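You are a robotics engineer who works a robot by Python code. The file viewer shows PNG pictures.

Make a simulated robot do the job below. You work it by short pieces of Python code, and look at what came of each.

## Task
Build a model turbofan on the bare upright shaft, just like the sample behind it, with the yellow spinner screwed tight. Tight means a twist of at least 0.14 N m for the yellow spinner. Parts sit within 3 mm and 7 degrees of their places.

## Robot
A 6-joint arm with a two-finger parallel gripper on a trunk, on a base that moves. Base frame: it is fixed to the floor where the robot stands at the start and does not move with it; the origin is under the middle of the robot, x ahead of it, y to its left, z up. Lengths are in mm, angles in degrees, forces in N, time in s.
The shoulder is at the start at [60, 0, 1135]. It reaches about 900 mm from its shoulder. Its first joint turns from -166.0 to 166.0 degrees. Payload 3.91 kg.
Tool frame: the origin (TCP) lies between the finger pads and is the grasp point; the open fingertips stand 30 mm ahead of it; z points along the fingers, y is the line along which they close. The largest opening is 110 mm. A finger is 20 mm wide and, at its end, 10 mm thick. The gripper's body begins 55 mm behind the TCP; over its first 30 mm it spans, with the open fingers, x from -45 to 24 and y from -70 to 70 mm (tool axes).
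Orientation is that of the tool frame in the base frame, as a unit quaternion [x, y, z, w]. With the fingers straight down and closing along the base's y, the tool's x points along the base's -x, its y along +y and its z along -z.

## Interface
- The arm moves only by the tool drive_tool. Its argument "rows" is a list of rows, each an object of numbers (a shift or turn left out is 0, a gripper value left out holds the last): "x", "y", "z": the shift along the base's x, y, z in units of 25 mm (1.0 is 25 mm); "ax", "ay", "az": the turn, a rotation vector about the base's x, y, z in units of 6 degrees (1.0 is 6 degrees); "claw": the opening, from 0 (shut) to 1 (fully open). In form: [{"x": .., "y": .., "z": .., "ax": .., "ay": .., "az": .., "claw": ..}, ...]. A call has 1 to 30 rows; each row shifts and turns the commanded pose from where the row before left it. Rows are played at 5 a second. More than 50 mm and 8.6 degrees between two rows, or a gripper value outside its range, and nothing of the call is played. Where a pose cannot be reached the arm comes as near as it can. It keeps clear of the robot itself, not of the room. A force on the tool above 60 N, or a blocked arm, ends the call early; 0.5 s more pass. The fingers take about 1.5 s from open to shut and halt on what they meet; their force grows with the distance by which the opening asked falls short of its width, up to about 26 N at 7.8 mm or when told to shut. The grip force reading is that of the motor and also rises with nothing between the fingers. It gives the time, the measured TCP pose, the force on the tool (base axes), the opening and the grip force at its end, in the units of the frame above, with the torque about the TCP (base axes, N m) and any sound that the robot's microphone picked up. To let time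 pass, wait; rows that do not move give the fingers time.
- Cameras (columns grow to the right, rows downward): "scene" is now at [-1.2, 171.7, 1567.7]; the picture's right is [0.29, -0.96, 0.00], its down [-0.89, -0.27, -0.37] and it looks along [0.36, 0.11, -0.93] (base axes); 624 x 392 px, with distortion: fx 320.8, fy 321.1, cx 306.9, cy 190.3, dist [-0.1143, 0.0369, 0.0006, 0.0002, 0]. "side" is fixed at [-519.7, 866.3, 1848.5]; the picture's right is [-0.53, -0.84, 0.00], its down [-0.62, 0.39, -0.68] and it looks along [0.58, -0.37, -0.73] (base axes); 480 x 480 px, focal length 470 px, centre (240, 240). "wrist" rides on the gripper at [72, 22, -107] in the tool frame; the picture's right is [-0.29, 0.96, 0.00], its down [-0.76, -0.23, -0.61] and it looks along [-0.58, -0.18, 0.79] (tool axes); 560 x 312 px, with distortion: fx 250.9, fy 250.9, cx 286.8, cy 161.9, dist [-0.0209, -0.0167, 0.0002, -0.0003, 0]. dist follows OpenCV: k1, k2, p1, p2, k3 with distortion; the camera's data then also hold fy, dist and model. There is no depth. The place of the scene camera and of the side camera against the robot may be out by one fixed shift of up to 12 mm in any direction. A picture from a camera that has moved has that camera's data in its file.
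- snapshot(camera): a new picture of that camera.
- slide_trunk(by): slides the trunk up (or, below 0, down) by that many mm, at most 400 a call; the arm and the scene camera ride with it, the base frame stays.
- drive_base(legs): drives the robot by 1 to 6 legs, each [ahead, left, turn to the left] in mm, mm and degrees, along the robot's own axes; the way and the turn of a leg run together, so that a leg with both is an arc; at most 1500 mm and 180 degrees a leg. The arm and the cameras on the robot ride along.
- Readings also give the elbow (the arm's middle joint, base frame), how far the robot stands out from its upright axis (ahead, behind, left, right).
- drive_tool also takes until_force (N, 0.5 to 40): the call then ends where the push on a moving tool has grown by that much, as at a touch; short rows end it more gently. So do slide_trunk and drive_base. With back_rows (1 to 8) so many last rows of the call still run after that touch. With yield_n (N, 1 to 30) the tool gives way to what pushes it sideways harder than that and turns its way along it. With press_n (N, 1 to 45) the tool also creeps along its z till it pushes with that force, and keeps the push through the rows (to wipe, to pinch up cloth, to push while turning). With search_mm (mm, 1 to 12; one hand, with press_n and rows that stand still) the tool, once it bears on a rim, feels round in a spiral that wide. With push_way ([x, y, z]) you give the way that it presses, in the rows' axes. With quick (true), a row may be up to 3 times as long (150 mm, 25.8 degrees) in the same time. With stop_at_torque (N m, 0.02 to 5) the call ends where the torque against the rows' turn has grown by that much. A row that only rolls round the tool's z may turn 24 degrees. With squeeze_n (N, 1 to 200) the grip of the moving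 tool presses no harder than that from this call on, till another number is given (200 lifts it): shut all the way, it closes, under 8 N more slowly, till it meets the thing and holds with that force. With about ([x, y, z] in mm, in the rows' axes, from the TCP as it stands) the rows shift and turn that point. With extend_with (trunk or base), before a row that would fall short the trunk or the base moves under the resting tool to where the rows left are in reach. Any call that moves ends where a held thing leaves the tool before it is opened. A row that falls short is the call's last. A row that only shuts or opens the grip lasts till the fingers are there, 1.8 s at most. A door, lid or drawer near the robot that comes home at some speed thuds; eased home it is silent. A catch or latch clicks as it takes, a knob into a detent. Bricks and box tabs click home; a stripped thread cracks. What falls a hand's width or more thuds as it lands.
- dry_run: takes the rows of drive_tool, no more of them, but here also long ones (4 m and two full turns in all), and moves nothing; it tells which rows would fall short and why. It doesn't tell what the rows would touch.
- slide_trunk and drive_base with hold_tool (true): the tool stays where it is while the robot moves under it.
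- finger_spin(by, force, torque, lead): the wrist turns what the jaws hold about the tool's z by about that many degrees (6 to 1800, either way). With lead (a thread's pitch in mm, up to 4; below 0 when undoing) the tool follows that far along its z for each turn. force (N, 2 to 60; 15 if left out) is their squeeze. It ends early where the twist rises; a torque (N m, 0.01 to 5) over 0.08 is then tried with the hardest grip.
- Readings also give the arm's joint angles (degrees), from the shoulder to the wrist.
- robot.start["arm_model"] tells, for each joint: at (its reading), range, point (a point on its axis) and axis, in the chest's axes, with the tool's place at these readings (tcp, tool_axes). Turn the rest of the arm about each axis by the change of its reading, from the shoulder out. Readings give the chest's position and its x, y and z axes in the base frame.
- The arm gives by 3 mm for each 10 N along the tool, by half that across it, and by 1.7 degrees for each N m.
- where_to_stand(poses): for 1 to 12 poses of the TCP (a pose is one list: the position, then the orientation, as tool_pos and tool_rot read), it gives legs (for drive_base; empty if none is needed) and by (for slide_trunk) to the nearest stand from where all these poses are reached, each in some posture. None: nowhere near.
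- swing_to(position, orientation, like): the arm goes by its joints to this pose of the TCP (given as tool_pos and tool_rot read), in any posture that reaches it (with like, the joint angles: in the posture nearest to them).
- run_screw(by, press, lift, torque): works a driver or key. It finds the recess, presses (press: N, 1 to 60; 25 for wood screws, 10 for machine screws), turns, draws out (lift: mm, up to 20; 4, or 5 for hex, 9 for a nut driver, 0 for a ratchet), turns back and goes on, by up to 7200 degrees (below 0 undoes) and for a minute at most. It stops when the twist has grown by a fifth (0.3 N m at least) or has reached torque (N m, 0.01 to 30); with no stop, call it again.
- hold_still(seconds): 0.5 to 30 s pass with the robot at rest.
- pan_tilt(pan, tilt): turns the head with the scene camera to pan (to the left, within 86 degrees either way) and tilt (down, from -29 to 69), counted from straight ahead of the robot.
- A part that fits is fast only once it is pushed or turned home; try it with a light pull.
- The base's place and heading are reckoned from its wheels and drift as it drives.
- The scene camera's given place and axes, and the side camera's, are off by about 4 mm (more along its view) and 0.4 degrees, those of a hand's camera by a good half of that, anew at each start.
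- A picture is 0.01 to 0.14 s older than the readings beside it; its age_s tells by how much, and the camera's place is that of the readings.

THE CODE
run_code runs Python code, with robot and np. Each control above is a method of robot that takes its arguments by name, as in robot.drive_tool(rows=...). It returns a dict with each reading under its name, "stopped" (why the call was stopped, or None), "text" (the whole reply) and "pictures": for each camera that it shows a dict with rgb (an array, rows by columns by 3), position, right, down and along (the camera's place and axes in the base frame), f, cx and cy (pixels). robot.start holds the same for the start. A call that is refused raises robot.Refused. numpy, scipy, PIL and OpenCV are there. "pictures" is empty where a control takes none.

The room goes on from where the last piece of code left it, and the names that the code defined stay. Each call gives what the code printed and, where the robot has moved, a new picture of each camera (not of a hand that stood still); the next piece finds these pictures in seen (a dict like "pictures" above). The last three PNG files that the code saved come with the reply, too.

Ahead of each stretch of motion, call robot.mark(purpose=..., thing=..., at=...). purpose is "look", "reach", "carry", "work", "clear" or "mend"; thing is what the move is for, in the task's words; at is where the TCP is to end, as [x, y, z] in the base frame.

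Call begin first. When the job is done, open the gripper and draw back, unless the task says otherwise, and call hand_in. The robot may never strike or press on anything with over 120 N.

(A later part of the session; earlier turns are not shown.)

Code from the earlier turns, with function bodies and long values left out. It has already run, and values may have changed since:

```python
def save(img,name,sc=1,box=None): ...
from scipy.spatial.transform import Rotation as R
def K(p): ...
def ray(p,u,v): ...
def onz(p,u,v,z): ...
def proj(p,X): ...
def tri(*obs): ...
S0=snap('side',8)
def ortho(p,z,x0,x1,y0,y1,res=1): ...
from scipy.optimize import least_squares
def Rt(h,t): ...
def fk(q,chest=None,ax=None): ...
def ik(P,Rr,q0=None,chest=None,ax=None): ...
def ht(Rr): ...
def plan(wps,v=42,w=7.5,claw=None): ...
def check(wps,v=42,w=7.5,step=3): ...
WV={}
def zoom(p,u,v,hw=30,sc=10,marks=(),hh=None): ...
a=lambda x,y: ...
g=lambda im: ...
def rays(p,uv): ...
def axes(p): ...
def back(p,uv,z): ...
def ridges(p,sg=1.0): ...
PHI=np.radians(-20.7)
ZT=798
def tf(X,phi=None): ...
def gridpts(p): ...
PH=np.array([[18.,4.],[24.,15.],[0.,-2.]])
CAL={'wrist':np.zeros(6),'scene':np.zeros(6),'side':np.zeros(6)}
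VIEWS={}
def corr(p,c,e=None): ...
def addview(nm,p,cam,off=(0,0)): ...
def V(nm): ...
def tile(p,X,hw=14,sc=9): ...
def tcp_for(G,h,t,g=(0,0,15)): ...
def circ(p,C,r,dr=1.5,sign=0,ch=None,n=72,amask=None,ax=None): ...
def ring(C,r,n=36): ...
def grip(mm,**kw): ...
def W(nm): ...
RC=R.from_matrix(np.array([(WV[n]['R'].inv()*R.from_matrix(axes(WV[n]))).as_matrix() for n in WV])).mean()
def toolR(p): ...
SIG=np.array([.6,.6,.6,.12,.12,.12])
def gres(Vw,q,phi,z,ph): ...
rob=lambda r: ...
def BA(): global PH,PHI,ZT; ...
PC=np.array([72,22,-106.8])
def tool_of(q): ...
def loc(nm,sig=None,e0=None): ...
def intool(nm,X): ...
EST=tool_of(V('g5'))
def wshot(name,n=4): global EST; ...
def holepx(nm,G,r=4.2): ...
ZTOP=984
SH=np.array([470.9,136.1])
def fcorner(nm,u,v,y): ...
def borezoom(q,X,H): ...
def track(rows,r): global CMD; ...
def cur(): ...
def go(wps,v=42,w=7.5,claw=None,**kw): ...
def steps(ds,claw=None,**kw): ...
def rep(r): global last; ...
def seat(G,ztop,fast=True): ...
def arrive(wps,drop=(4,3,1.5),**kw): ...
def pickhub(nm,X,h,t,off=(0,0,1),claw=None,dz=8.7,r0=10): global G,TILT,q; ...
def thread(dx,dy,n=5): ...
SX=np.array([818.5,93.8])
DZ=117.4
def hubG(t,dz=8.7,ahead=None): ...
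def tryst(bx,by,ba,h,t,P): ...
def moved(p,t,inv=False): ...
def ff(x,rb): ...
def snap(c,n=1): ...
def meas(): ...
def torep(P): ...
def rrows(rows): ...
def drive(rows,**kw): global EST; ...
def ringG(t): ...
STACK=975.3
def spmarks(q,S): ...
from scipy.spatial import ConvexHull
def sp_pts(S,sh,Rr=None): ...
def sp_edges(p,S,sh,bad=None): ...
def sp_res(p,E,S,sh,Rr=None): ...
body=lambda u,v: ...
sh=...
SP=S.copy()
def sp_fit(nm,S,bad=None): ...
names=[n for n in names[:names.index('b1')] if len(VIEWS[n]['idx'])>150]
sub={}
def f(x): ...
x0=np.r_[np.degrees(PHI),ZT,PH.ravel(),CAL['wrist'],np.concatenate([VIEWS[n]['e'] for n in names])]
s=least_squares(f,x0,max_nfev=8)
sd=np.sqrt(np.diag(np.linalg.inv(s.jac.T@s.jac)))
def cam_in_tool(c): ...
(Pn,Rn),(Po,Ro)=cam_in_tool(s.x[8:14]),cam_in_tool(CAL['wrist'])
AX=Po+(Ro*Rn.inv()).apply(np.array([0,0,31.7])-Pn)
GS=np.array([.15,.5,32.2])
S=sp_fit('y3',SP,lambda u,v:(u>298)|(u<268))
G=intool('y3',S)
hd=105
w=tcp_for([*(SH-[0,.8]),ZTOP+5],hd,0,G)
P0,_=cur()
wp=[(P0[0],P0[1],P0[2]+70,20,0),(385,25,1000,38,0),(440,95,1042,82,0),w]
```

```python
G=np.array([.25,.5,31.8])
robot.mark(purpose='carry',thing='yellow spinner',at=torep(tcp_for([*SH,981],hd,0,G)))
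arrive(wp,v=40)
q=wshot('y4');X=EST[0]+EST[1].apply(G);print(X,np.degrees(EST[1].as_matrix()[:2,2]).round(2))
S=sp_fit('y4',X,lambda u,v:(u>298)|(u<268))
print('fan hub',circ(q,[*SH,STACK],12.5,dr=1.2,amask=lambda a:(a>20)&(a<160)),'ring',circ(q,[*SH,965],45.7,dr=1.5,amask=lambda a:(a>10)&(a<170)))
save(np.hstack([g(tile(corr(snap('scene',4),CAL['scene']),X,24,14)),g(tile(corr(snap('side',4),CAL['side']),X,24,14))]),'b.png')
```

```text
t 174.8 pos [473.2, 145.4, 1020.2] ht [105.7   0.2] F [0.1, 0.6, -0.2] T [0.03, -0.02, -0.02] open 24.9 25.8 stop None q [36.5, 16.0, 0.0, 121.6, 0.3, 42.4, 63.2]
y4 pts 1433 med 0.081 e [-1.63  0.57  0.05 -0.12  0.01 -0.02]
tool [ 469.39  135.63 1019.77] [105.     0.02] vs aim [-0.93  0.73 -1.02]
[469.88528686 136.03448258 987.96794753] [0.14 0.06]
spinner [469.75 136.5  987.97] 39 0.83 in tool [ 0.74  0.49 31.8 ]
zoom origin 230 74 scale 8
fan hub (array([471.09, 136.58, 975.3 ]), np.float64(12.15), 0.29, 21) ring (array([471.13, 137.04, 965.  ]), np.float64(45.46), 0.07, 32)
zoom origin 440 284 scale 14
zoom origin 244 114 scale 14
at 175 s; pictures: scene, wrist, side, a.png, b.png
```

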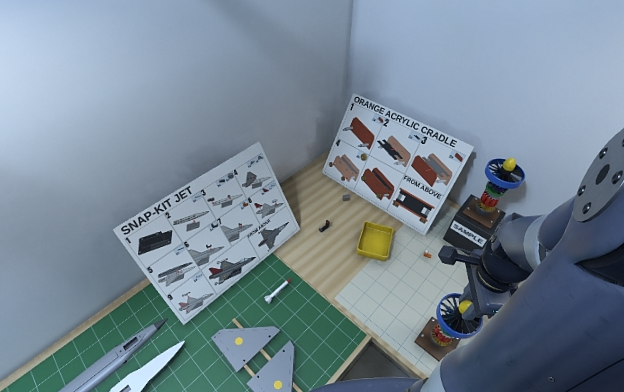

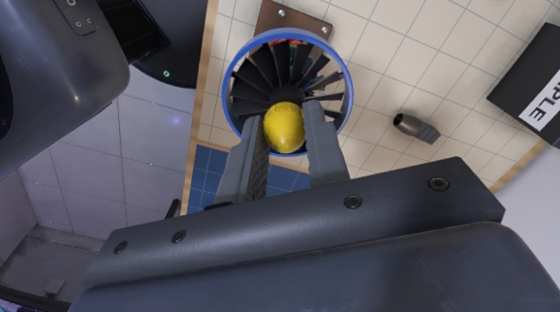

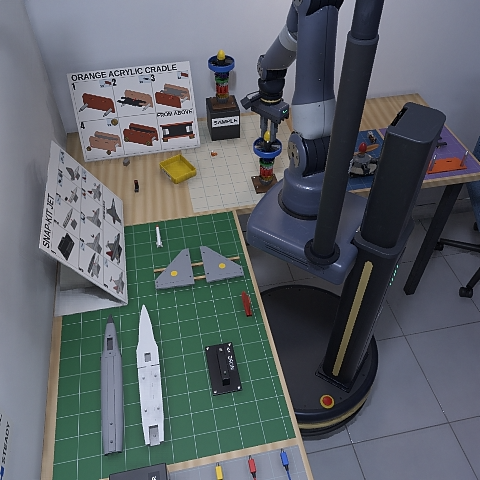

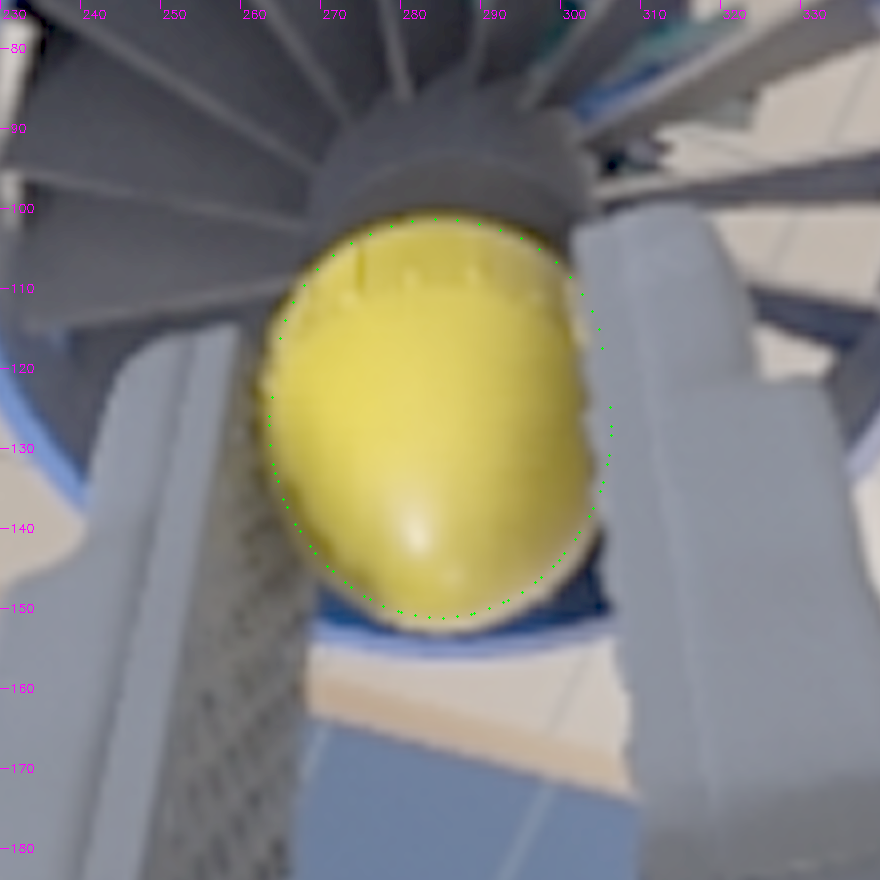

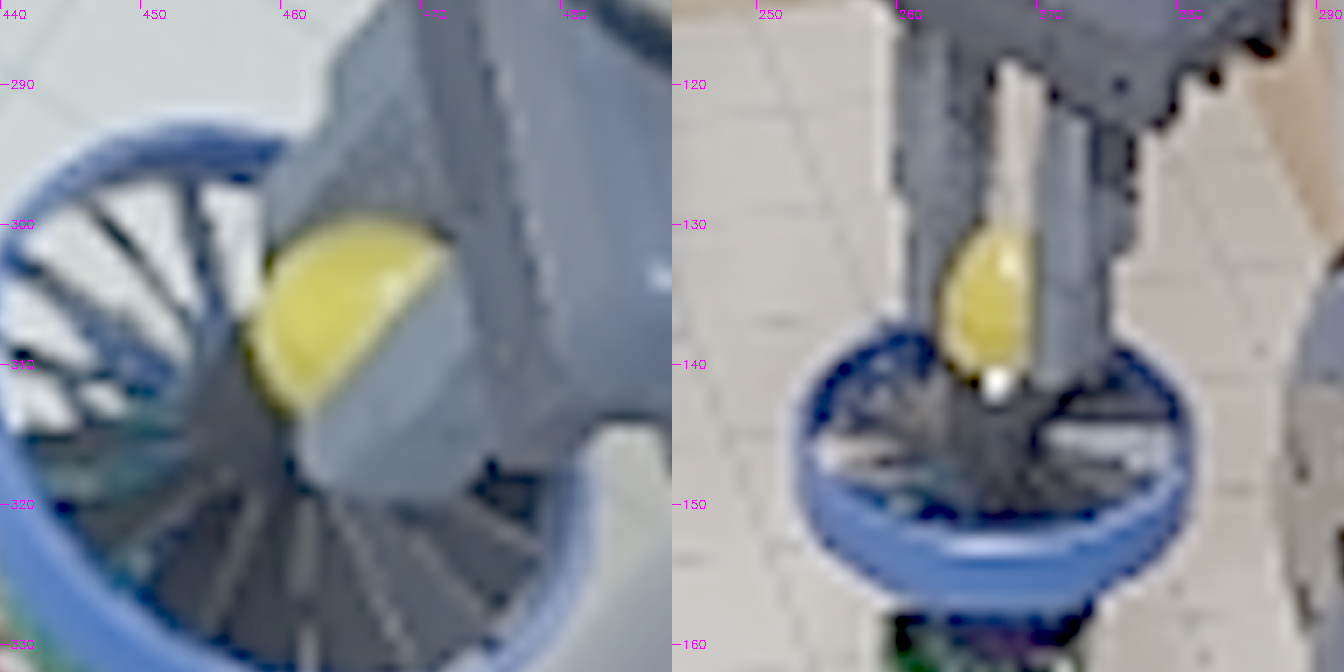

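```python
r=steps([(.8,0,-1.5),(0,0,-1.5)]+[(0,0,-1)]*9,until_force=3.5)
q=wshot('y5');X=EST[0]+EST[1].apply(G);print(X,np.degrees(EST[1].as_matrix()[:2,2]).round(2));print(r['text'])
S=sp_fit('y5',X,lambda u,v:(u>298)|(u<268))
```

```text
t 177.2 pos [475.6, 144.9, 1011.8] ht [105.5   0.2] F [0.4, -0.3, 2.3] T [-0.01, 0.01, -0.05] open 24.9 26.0 stop stopped in row 9: the force on the tool changed by as much as was asked; the commanded pose now lies on the row's line, as far along as the tool got q [36.4, 17.5, 0.0, 121.8, 0.3, 40.6, 63.4]
y5 pts 1395 med 0.08 e [-0.66  0.04 -0.03 -0.14 -0.04 -0.  ]
tool [ 470.52  135.74 1011.82] [104.95  -0.03] vs aim [-0.59  0.84  0.03]
[471.05370032 136.12654711 980.02627938] [0.2  0.03]
clock: 177.2
tool_pos: [475.6, 144.9, 1011.8]
tool_rot: [0.605, 0.796, 0.002, -0.001]
ft_force: [0.4, -0.3, 2.3]
torque: [-0.01, 0.01, -0.05]
opening: 24.9
grasp_force: 26.0
joint angles: [36.4, 17.5, 0.0, 121.8, 0.3, 40.6, 63.4]
elbow: [281.8, 183.0, 1491.0]
joints allow a turn about the tool's z of: [110.0, -230.0]
trunk travel left (down, up): [-575.0, 15.0]
robot x, y, heading: [149.8, 169.5, 25.6]
stands out: [343.0, 296.0, 296.0, 296.0]
chest position: [149.3, 171.5, 1135.3]
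chest axes: [[0.9022, 0.4313, -0.0002], [-0.4313, 0.9022, -0.0001], [0.0001, 0.0001, 1.0]]
head pan, tilt: [-2.0, 45.9]
stopped in row 9: the force on the tool changed by as much as was asked; the commanded pose now lies on the row's line, as far along as the tool got
spinner [470.7  136.68 980.03] 39 0.61 in tool [ 0.88  0.3  31.8 ]
zoom origin 230 73 scale 8
at 177 s; pictures: scene, wrist, side, a.png
```

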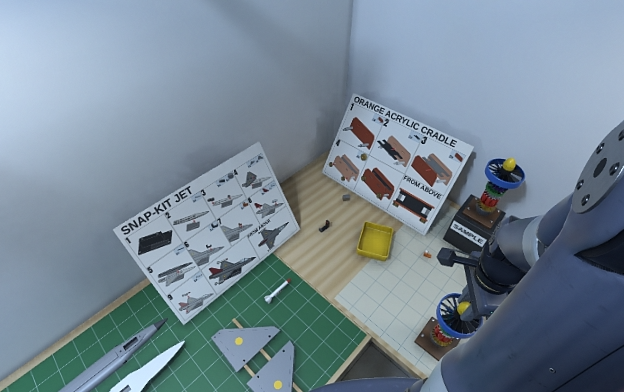

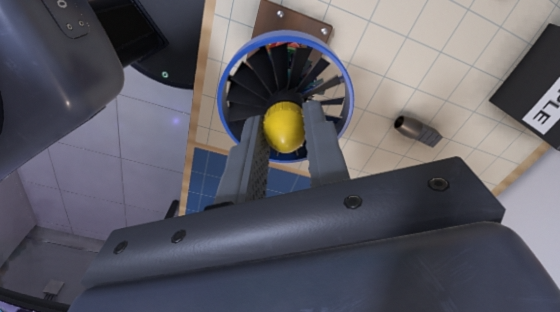

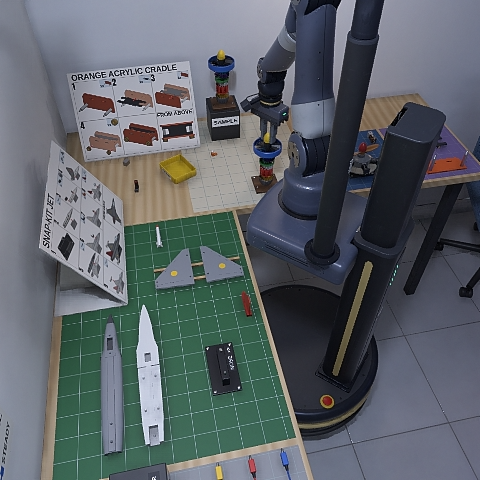

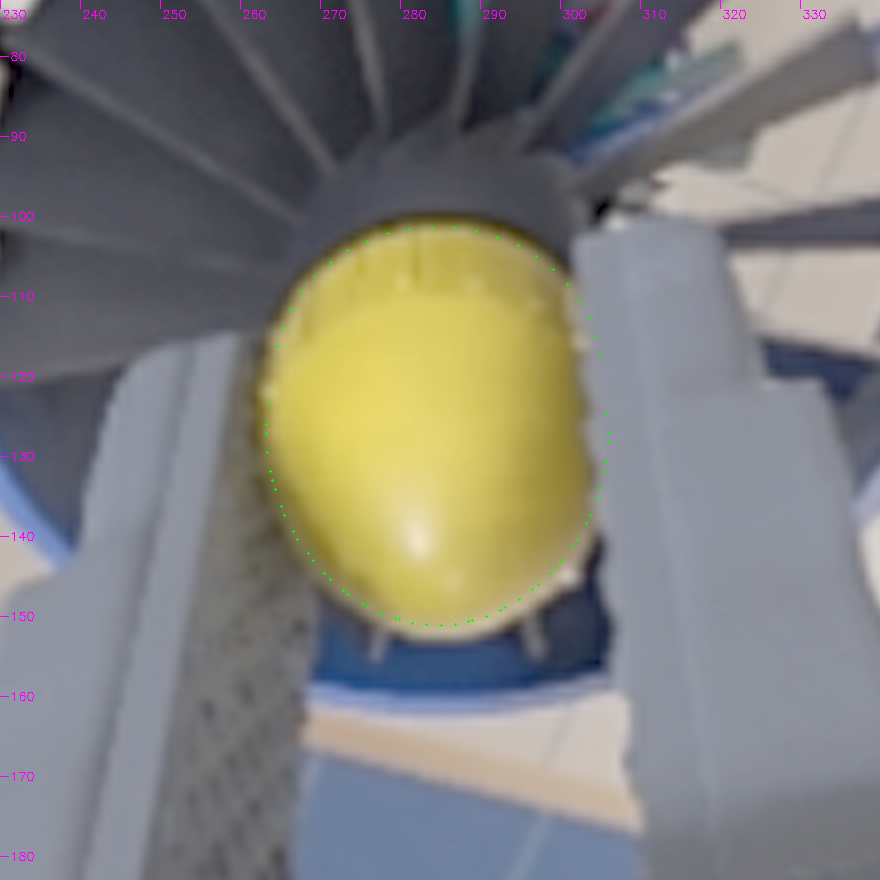

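```python
robot.mark(purpose='work',thing='yellow spinner',at=torep(tcp_for([*SH,STACK],hd,0,G)))
r=rep(robot.finger_spin(by=720,force=15,torque=0.2,lead=1.0));print(r['text'])
q=wshot('y6');X=EST[0]+EST[1].apply(G);print(X)
def sp_z(nm,z0,bad=None):
    q=V(nm);z=z0
    for it in range(3):
        E=sp_edges(q,np.r_[SH,z],sh,bad);s=least_squares(lambda x:sp_res(q,E,np.r_[SH,z+x[0]],sh)-x[1],[0,0],loss='cauchy',f_scale=.4);z+=s.x[0]
    print('spinner base z',round(z,2),len(E),np.median(abs(s.fun)).round(2),s.x[1].round(2))
    u,v=proj(q,[*SH,z+10])[0];uv=proj(q,sp_pts(np.r_[SH,z],sh));save(g(zoom(q,u,v,55,8,marks=uv[ConvexHull(uv).vertices])),'a.png');return z
sp_z('y5',980,lambda u,v:(u>298)|(u<268));sp_z('y6',X[2],lambda u,v:(u>298)|(u<268))
```

```text
t 206.6 pos [475.6, 146.7, 1011.7] ht [105.1   0.8] F [-0.06, -0.41, -1.03] T [-0.01, 0.0, 0.01] open 39.2 0.0 stop None q [36.9, 17.5, 0.0, 122.0, 1.5, 40.3, 62.4]
{'fingers rolled': 720.0, 'strokes': 6}
clock: 206.6
tool_pos: [475.6, 146.7, 1011.7]
tool_rot: [0.608, 0.794, 0.009, -0.002]
ft_force: [-0.8, 0.0, 0.4]
mean force: [-0.06, -0.41, -1.03]
torque: [-0.01, 0.0, 0.01]
opening: 39.2
grasp_force: 0.0
joint angles: [36.9, 17.5, 0.0, 122.0, 1.5, 40.3, 62.4]
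elbow: [281.7, 177.9, 1491.8]
trunk travel left (down, up): [-575.0, 15.0]
robot x, y, heading: [149.8, 169.5, 25.6]
stands out: [343.0, 296.0, 296.0, 296.0]
chest position: [149.3, 171.6, 1135.3]
chest axes: [[0.9022, 0.4313, -0.0002], [-0.4313, 0.9022, -0.0001], [0.0001, 0.0002, 1.0]]
head pan, tilt: [-2.0, 45.9]
fingers rolled: 720.0
strokes: 6
y6 pts 1373 med 0.078 e [-0.62 -0.07 -0.49 -0.09 -0.02 -0.06]
tool [ 470.58  136.   1011.21] [104.48   0.6 ] vs aim [ 0.06  0.26 -0.61]
[471.27602347 136.7809377  979.42631552]
spinner base z 979.63 39 0.19 0.82
zoom origin 230 74 scale 8
spinner base z 977.72 35 0.19 0.79
zoom origin 230 74 scale 8
at 207 s; pictures: scene, wrist, side, a.png
```

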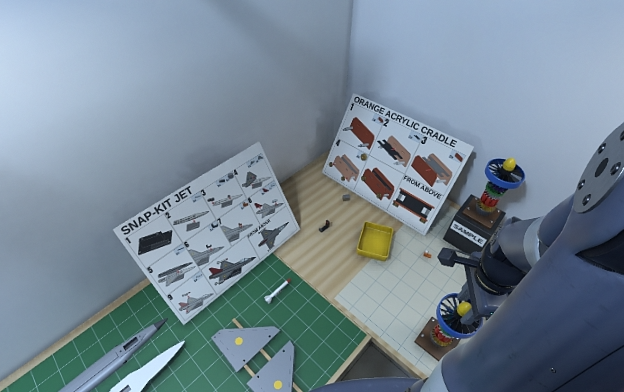

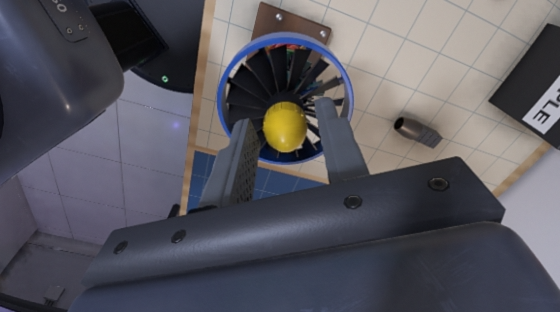

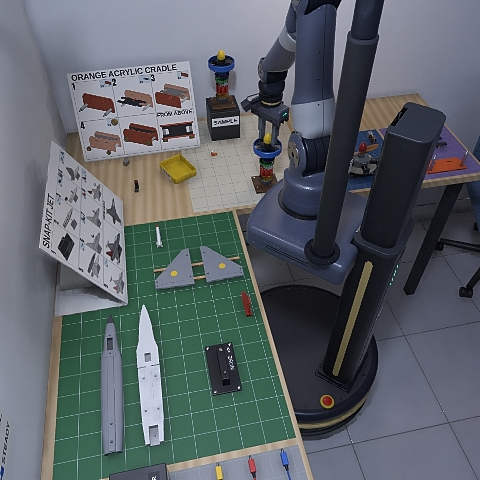

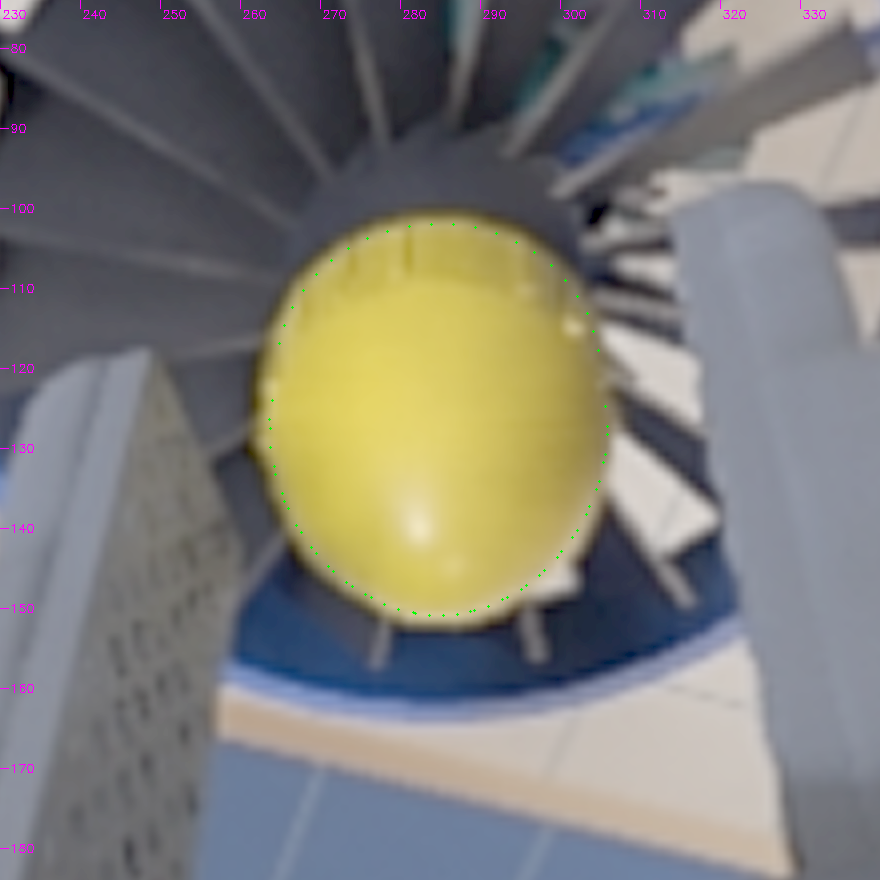

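```python
r=rep(robot.finger_spin(by=1440,force=15,torque=0.2,lead=1.0));print(r['text'])
q=wshot('y7');X=EST[0]+EST[1].apply(G);print(X)
sp_z('y7',976,lambda u,v:(u>298)|(u<268))
```

```text
t 248.3 pos [474.8, 145.0, 1007.8] ht [174.4  -0.1] F [-0.03, 0.15, 0.29] T [0.02, 0.0, 0.01] open 39.6 0.0 stop the twist at the wrist rose to the torque asked for q [37.1, 18.1, 0.0, 122.0, 1.8, 40.1, -7.4]
{'fingers rolled': 709.0, 'strokes': 8}
clock: 248.3
tool_pos: [474.8, 145.0, 1007.8]
tool_rot: [0.049, 0.999, 0.011, 0.001]
ft_force: [0.1, 0.3, 0.2]
mean force: [-0.03, 0.15, 0.29]
torque: [0.02, 0.0, 0.01]
opening: 39.6
grasp_force: 0.0
joint angles: [37.1, 18.1, 0.0, 122.0, 1.8, 40.1, -7.4]
elbow: [286.3, 178.6, 1490.5]
trunk travel left (down, up): [-575.0, 15.0]
robot x, y, heading: [149.8, 169.5, 25.6]
stands out: [341.0, 296.0, 296.0, 296.0]
chest position: [149.3, 171.5, 1135.3]
chest axes: [[0.9022, 0.4313, -0.0002], [-0.4313, 0.9022, -0.0001], [0.0001, 0.0002, 1.0]]
head pan, tilt: [-2.0, 45.9]
fingers rolled: 709.0
strokes: 8
stopped: the twist at the wrist rose to the torque asked for
y7 pts 2469 med 0.088 e [ 1.65 -0.4   1.11  0.01  0.04  0.02]
tool [ 471.35  135.53 1008.85] [173.77  -0.06] vs aim [ 0.76 -0.47 -2.37]
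[471.25819011 136.71123496 977.06445242]
spinner base z 976.77 37 0.23 0.57
zoom origin 229 74 scale 8
at 248 s; pictures: scene, wrist, side, a.png
```

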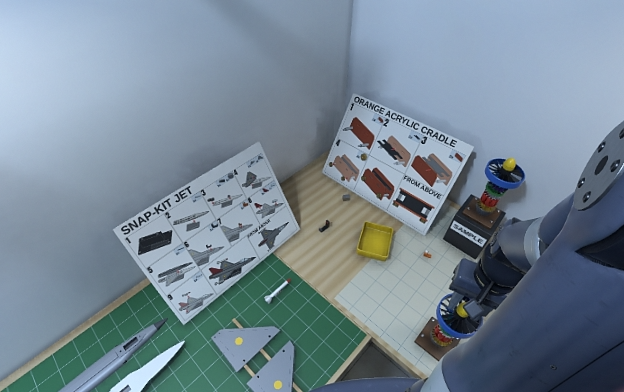

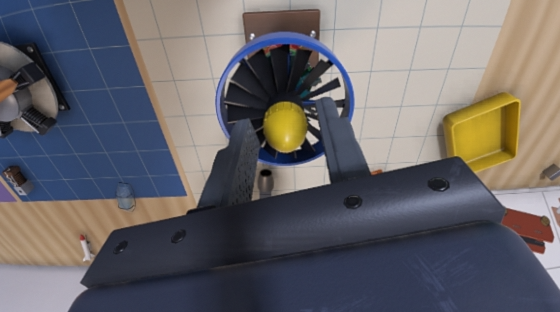

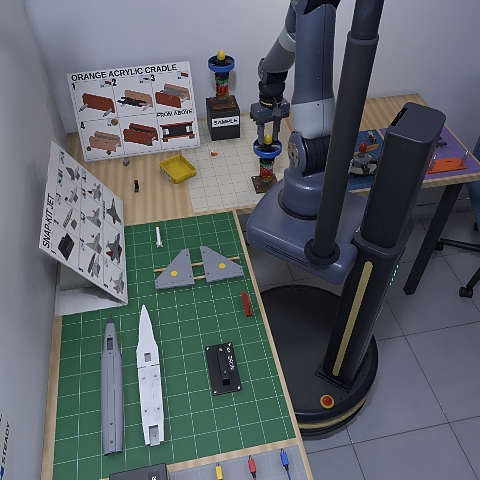

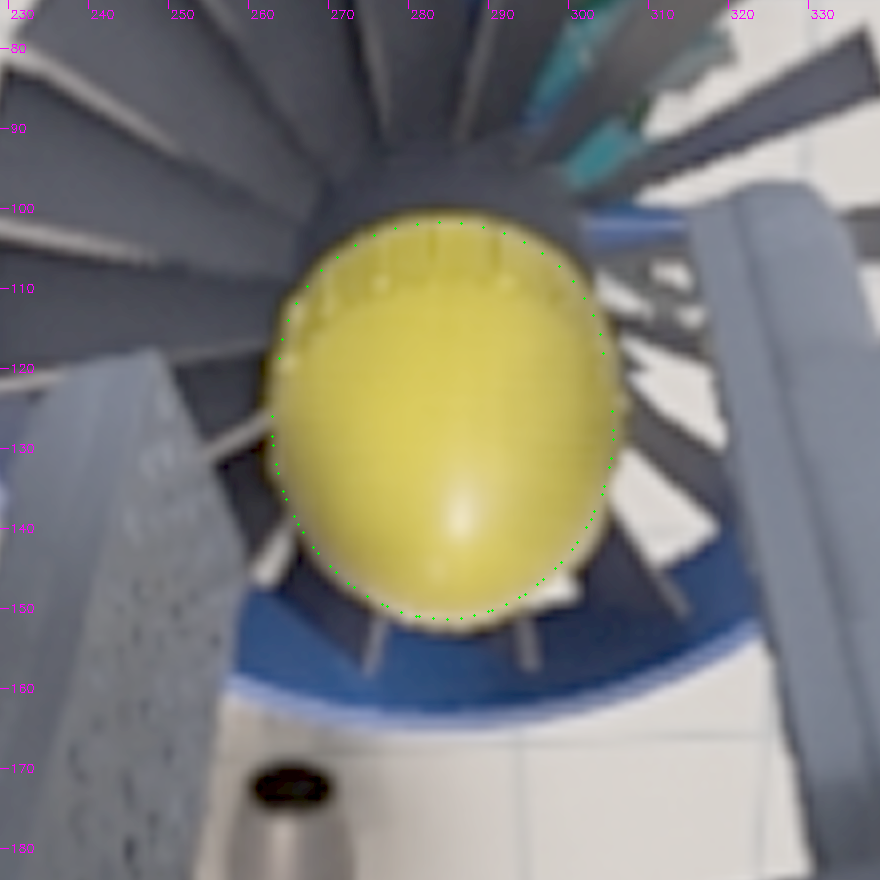

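```python
SH0=SH.copy()
for nm in ('y5','y6','y7'):
    h=ht(tool_of(V(nm))[1])[0];c=circ(V(nm),[*SH0,965],45.6,dr=1.5,amask=lambda a:abs((a-h+15+180)%360-180)<85);print(nm,c)
    SH=c[0][:2];sp_z(nm,977,lambda u,v:(u>298)|(u<268))
SH=SH0
C9=snap('scene',10);addview('C9',C9,'scene');c9=loc('C9');S9=snap('side',10);addview('S9',S9,'side');s9=loc('S9')
save(np.hstack([g(tile(s9,[*SH,935],32,12)),g(tile(s9,[*SX,935+DZ],32,12))]),'b.png')
save(np.hstack([g(tile(c9,[*SH,960],32,12)),g(tile(c9,[*SX,935+DZ],32,12))]),'c.png')
```

```text
y5 (array([471.03, 137.07, 965.  ]), np.float64(45.52), 0.08, 33)
spinner base z 981.33 39 0.11 0.49
zoom origin 230 74 scale 8
y6 (array([471.18, 137.09, 965.  ]), np.float64(45.5), 0.07, 33)
spinner base z 979.53 36 0.11 0.5
zoom origin 230 74 scale 8
y7 (array([470.79, 136.68, 965.  ]), np.float64(45.63), 0.07, 33)
spinner base z 977.27 37 0.14 0.47
zoom origin 230 74 scale 8
C9 pts 1789 med 0.066 e [ 0.83  0.03 -0.42  0.11 -0.06 -0.06]
S9 pts 2391 med 0.131 e [ 0.01 -0.   -0.01  0.01  0.01 -0.01]
zoom origin 235 120 scale 12
zoom origin 190 37 scale 12
zoom origin 428 282 scale 12
zoom origin 469 148 scale 12
at 248 s; pictures: a.png, b.png, c.png
```

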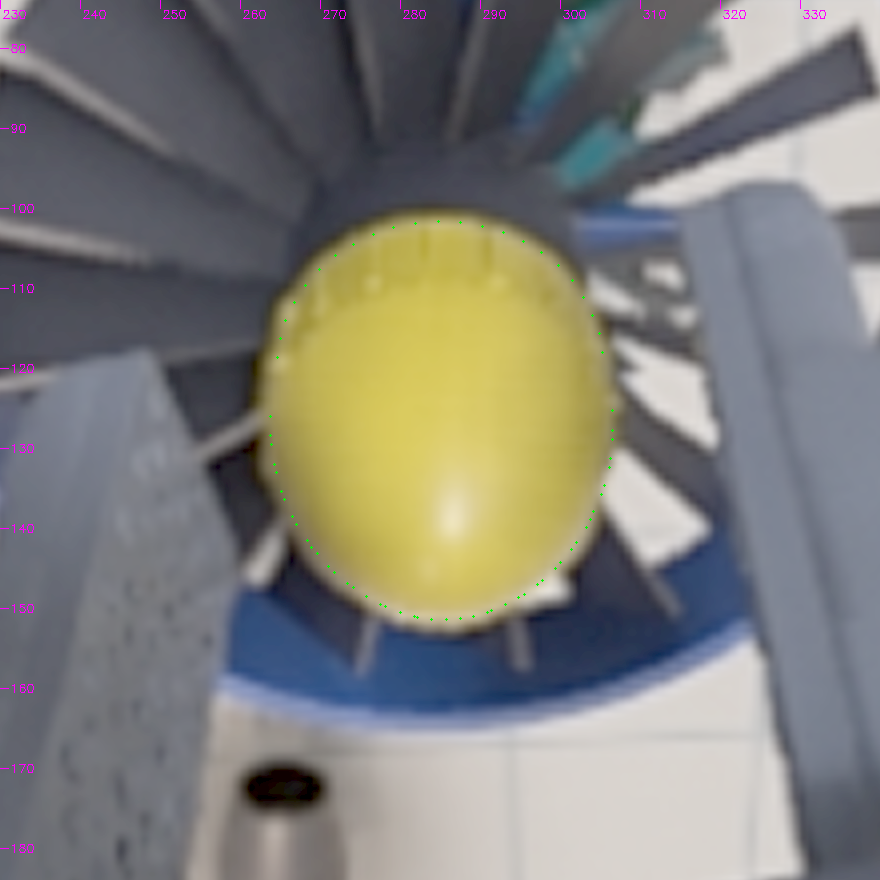

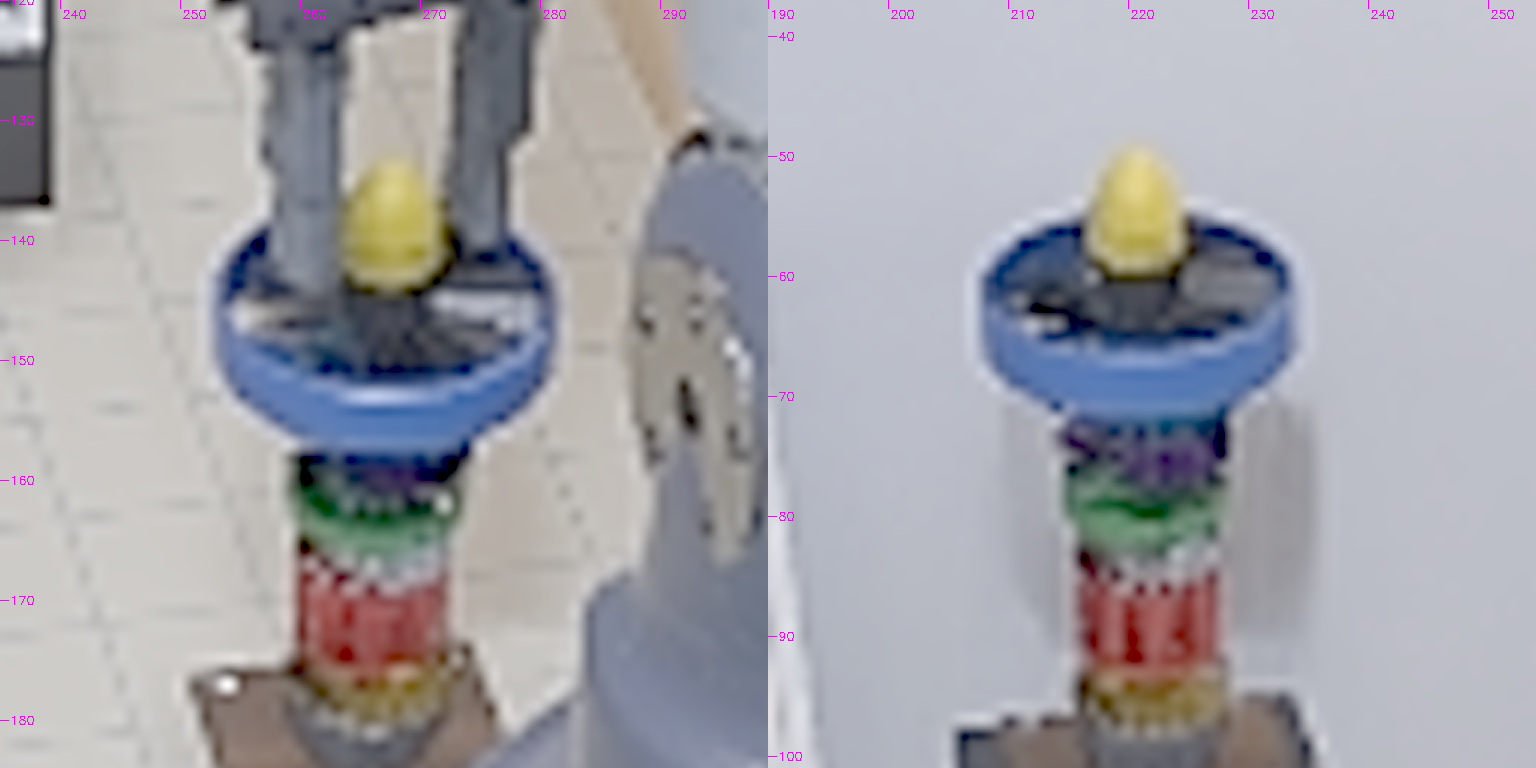

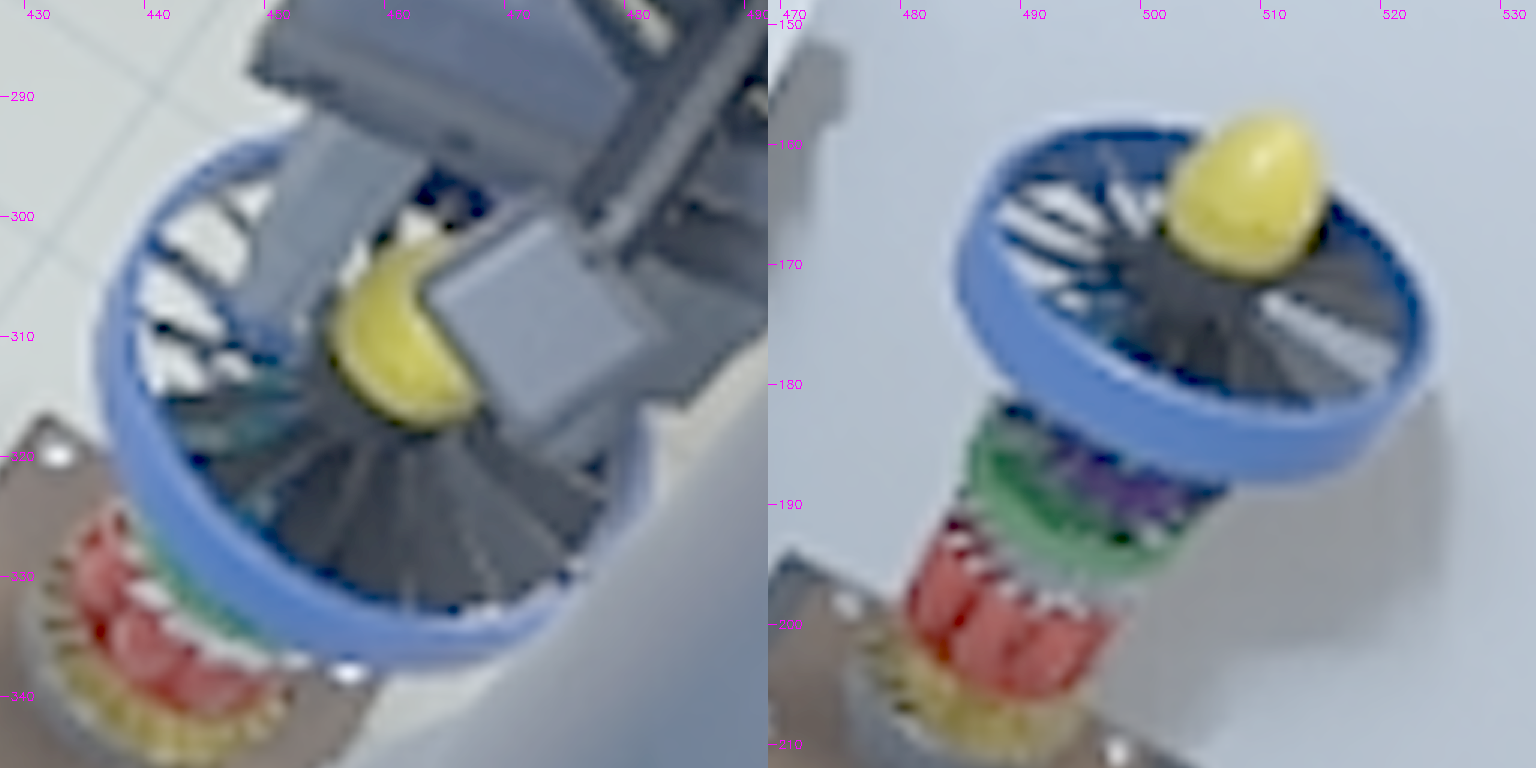

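```python
CMD=[EST[0].copy(),EST[1]];P0,R0=cur();h0=ht(R0)[0]
w=(465,70,1150,h0,0)
robot.mark(purpose='clear',thing='yellow spinner',at=torep(w))
go([(P0[0],P0[1],P0[2]+55,h0,0),w],v=35,claw=70)
S10=snap('side',8);C10=snap('scene',6);q=wshot('end')
dd=np.clip(abs(S10['rgb'].astype(int)-S0['rgb'])*4,0,255).astype(np.uint8)
save(np.hstack([S10['rgb'],dd]),'a.png',2)
s10=corr(S10,CAL['side']);c10=corr(C10,CAL['scene'])
save(np.hstack([g(tile(s10,[*SH,910],36,10)),g(tile(s10,[*SX,910+DZ],36,10))]),'b.png')
save(q['rgb'],'c.png',3)
```

```text
t 250.1 pos [468.4, 79.8, 1151.0] ht [174.6   0. ] F [1.0, 0.4, 0.2] T [-0.02, 0.02, 0.0] open 70.0 0.1 stop None q [49.3, 2.5, 0.0, 107.7, 0.1, 69.7, -18.2]
end pts 2399 med 0.104 e [ 1.13 -0.01  1.73 -0.03 -0.04 -0.02]
tool [ 464.32   70.61 1150.56] [173.79  -0.12] vs aim [-0.68  0.61  0.56]
zoom origin 231 122 scale 10
zoom origin 186 40 scale 10
at 250 s; pictures: scene, wrist, side, a.png, b.png, c.png
```

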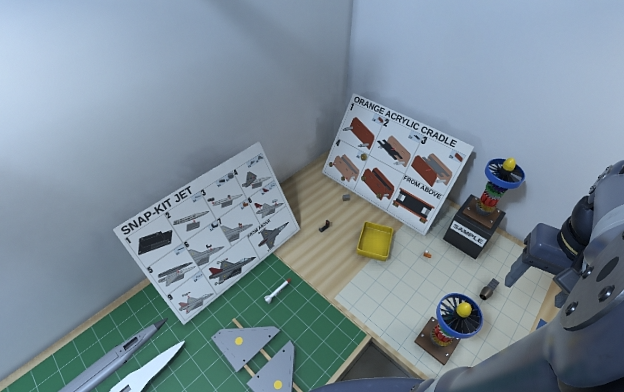

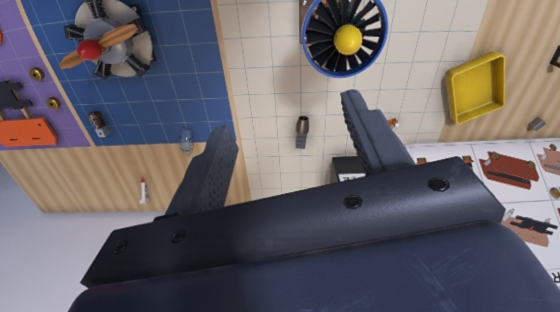

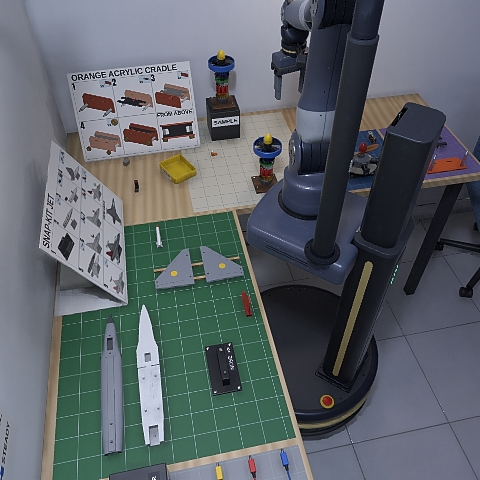

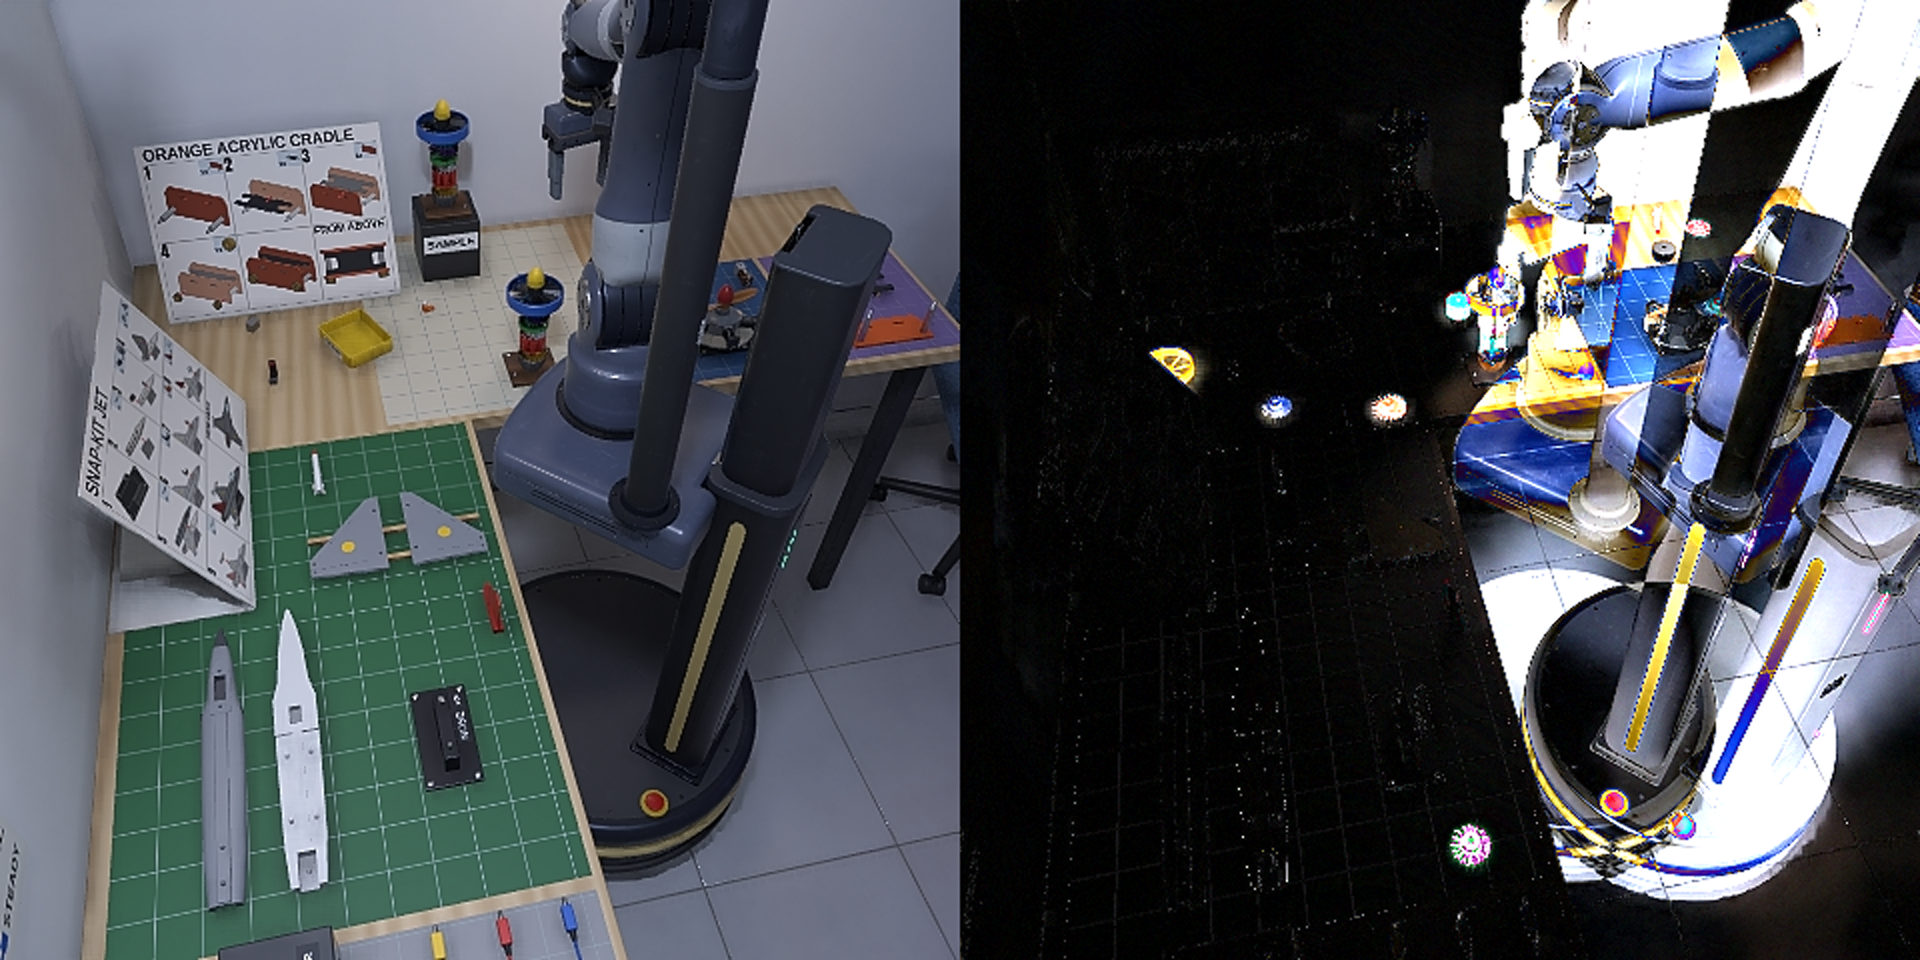

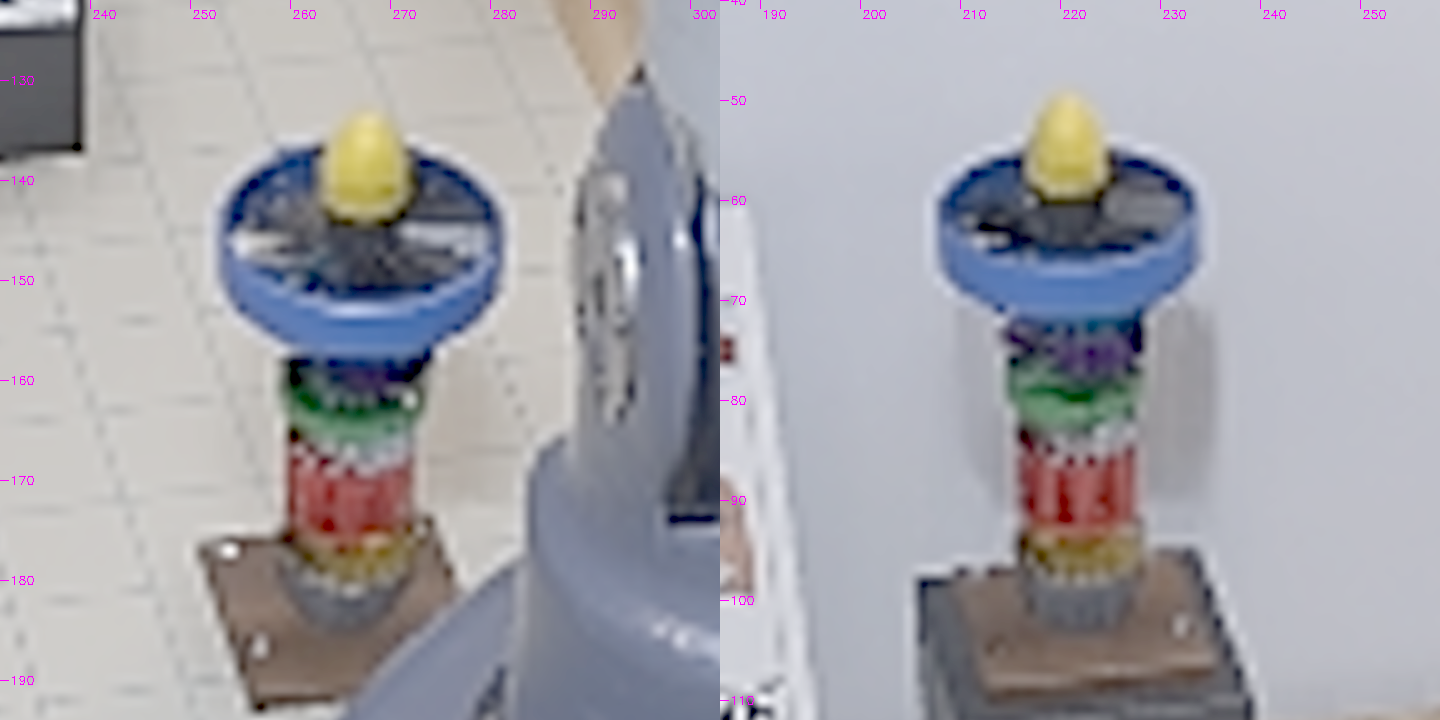

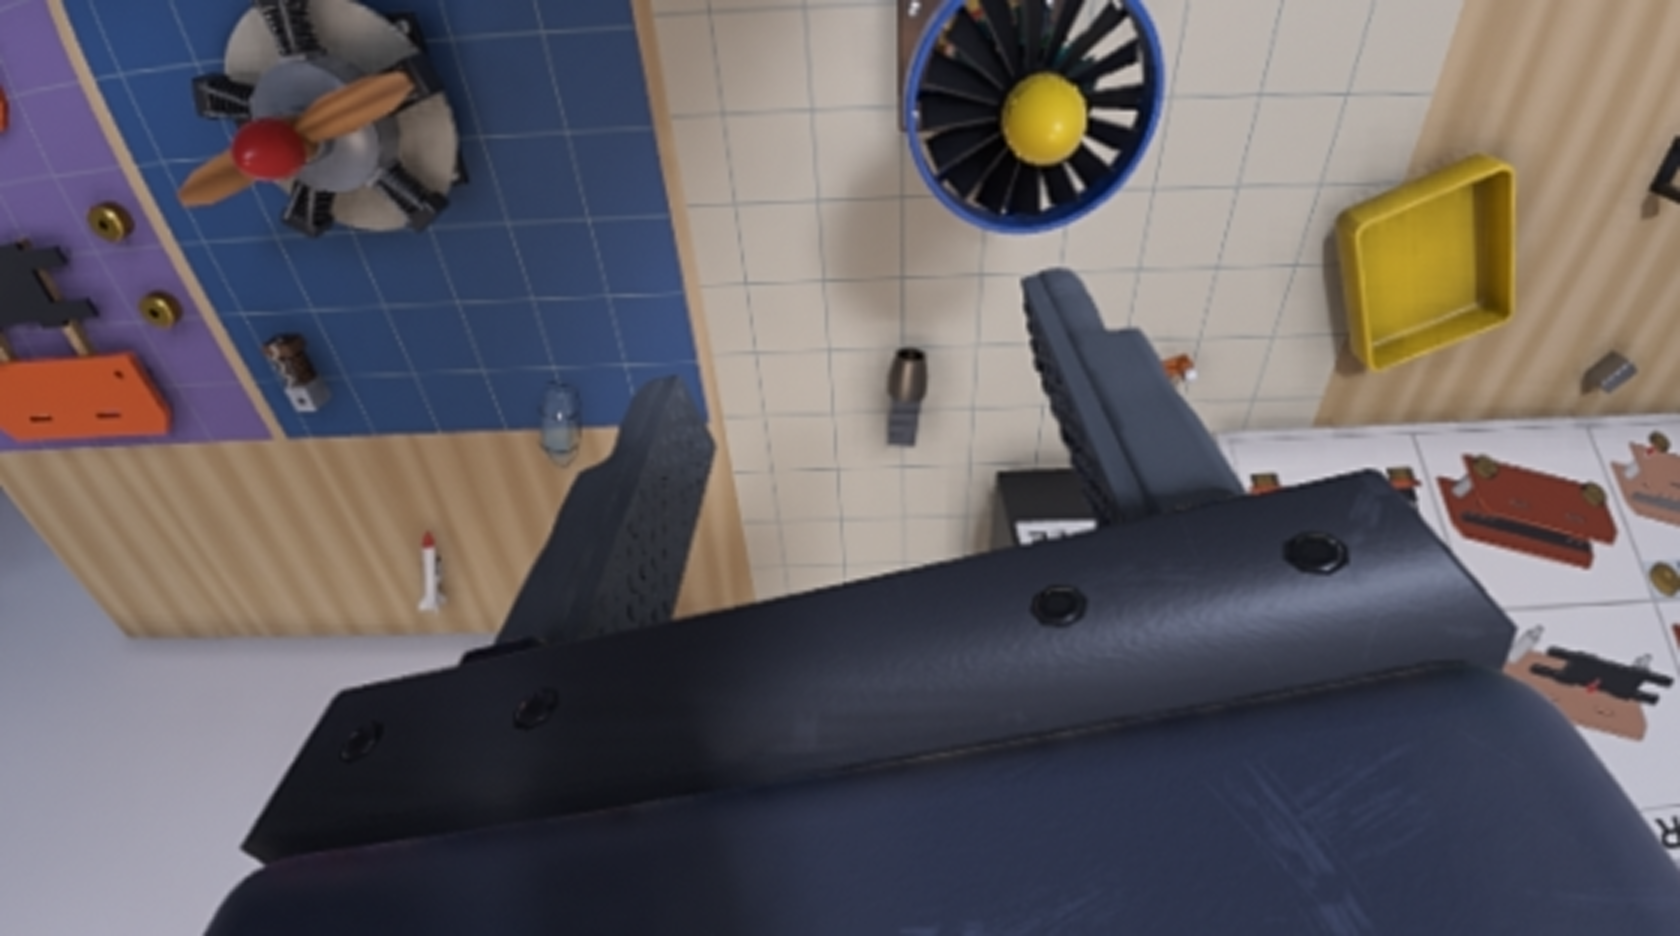

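Request:
hand_in()

```text
Handed in.
```

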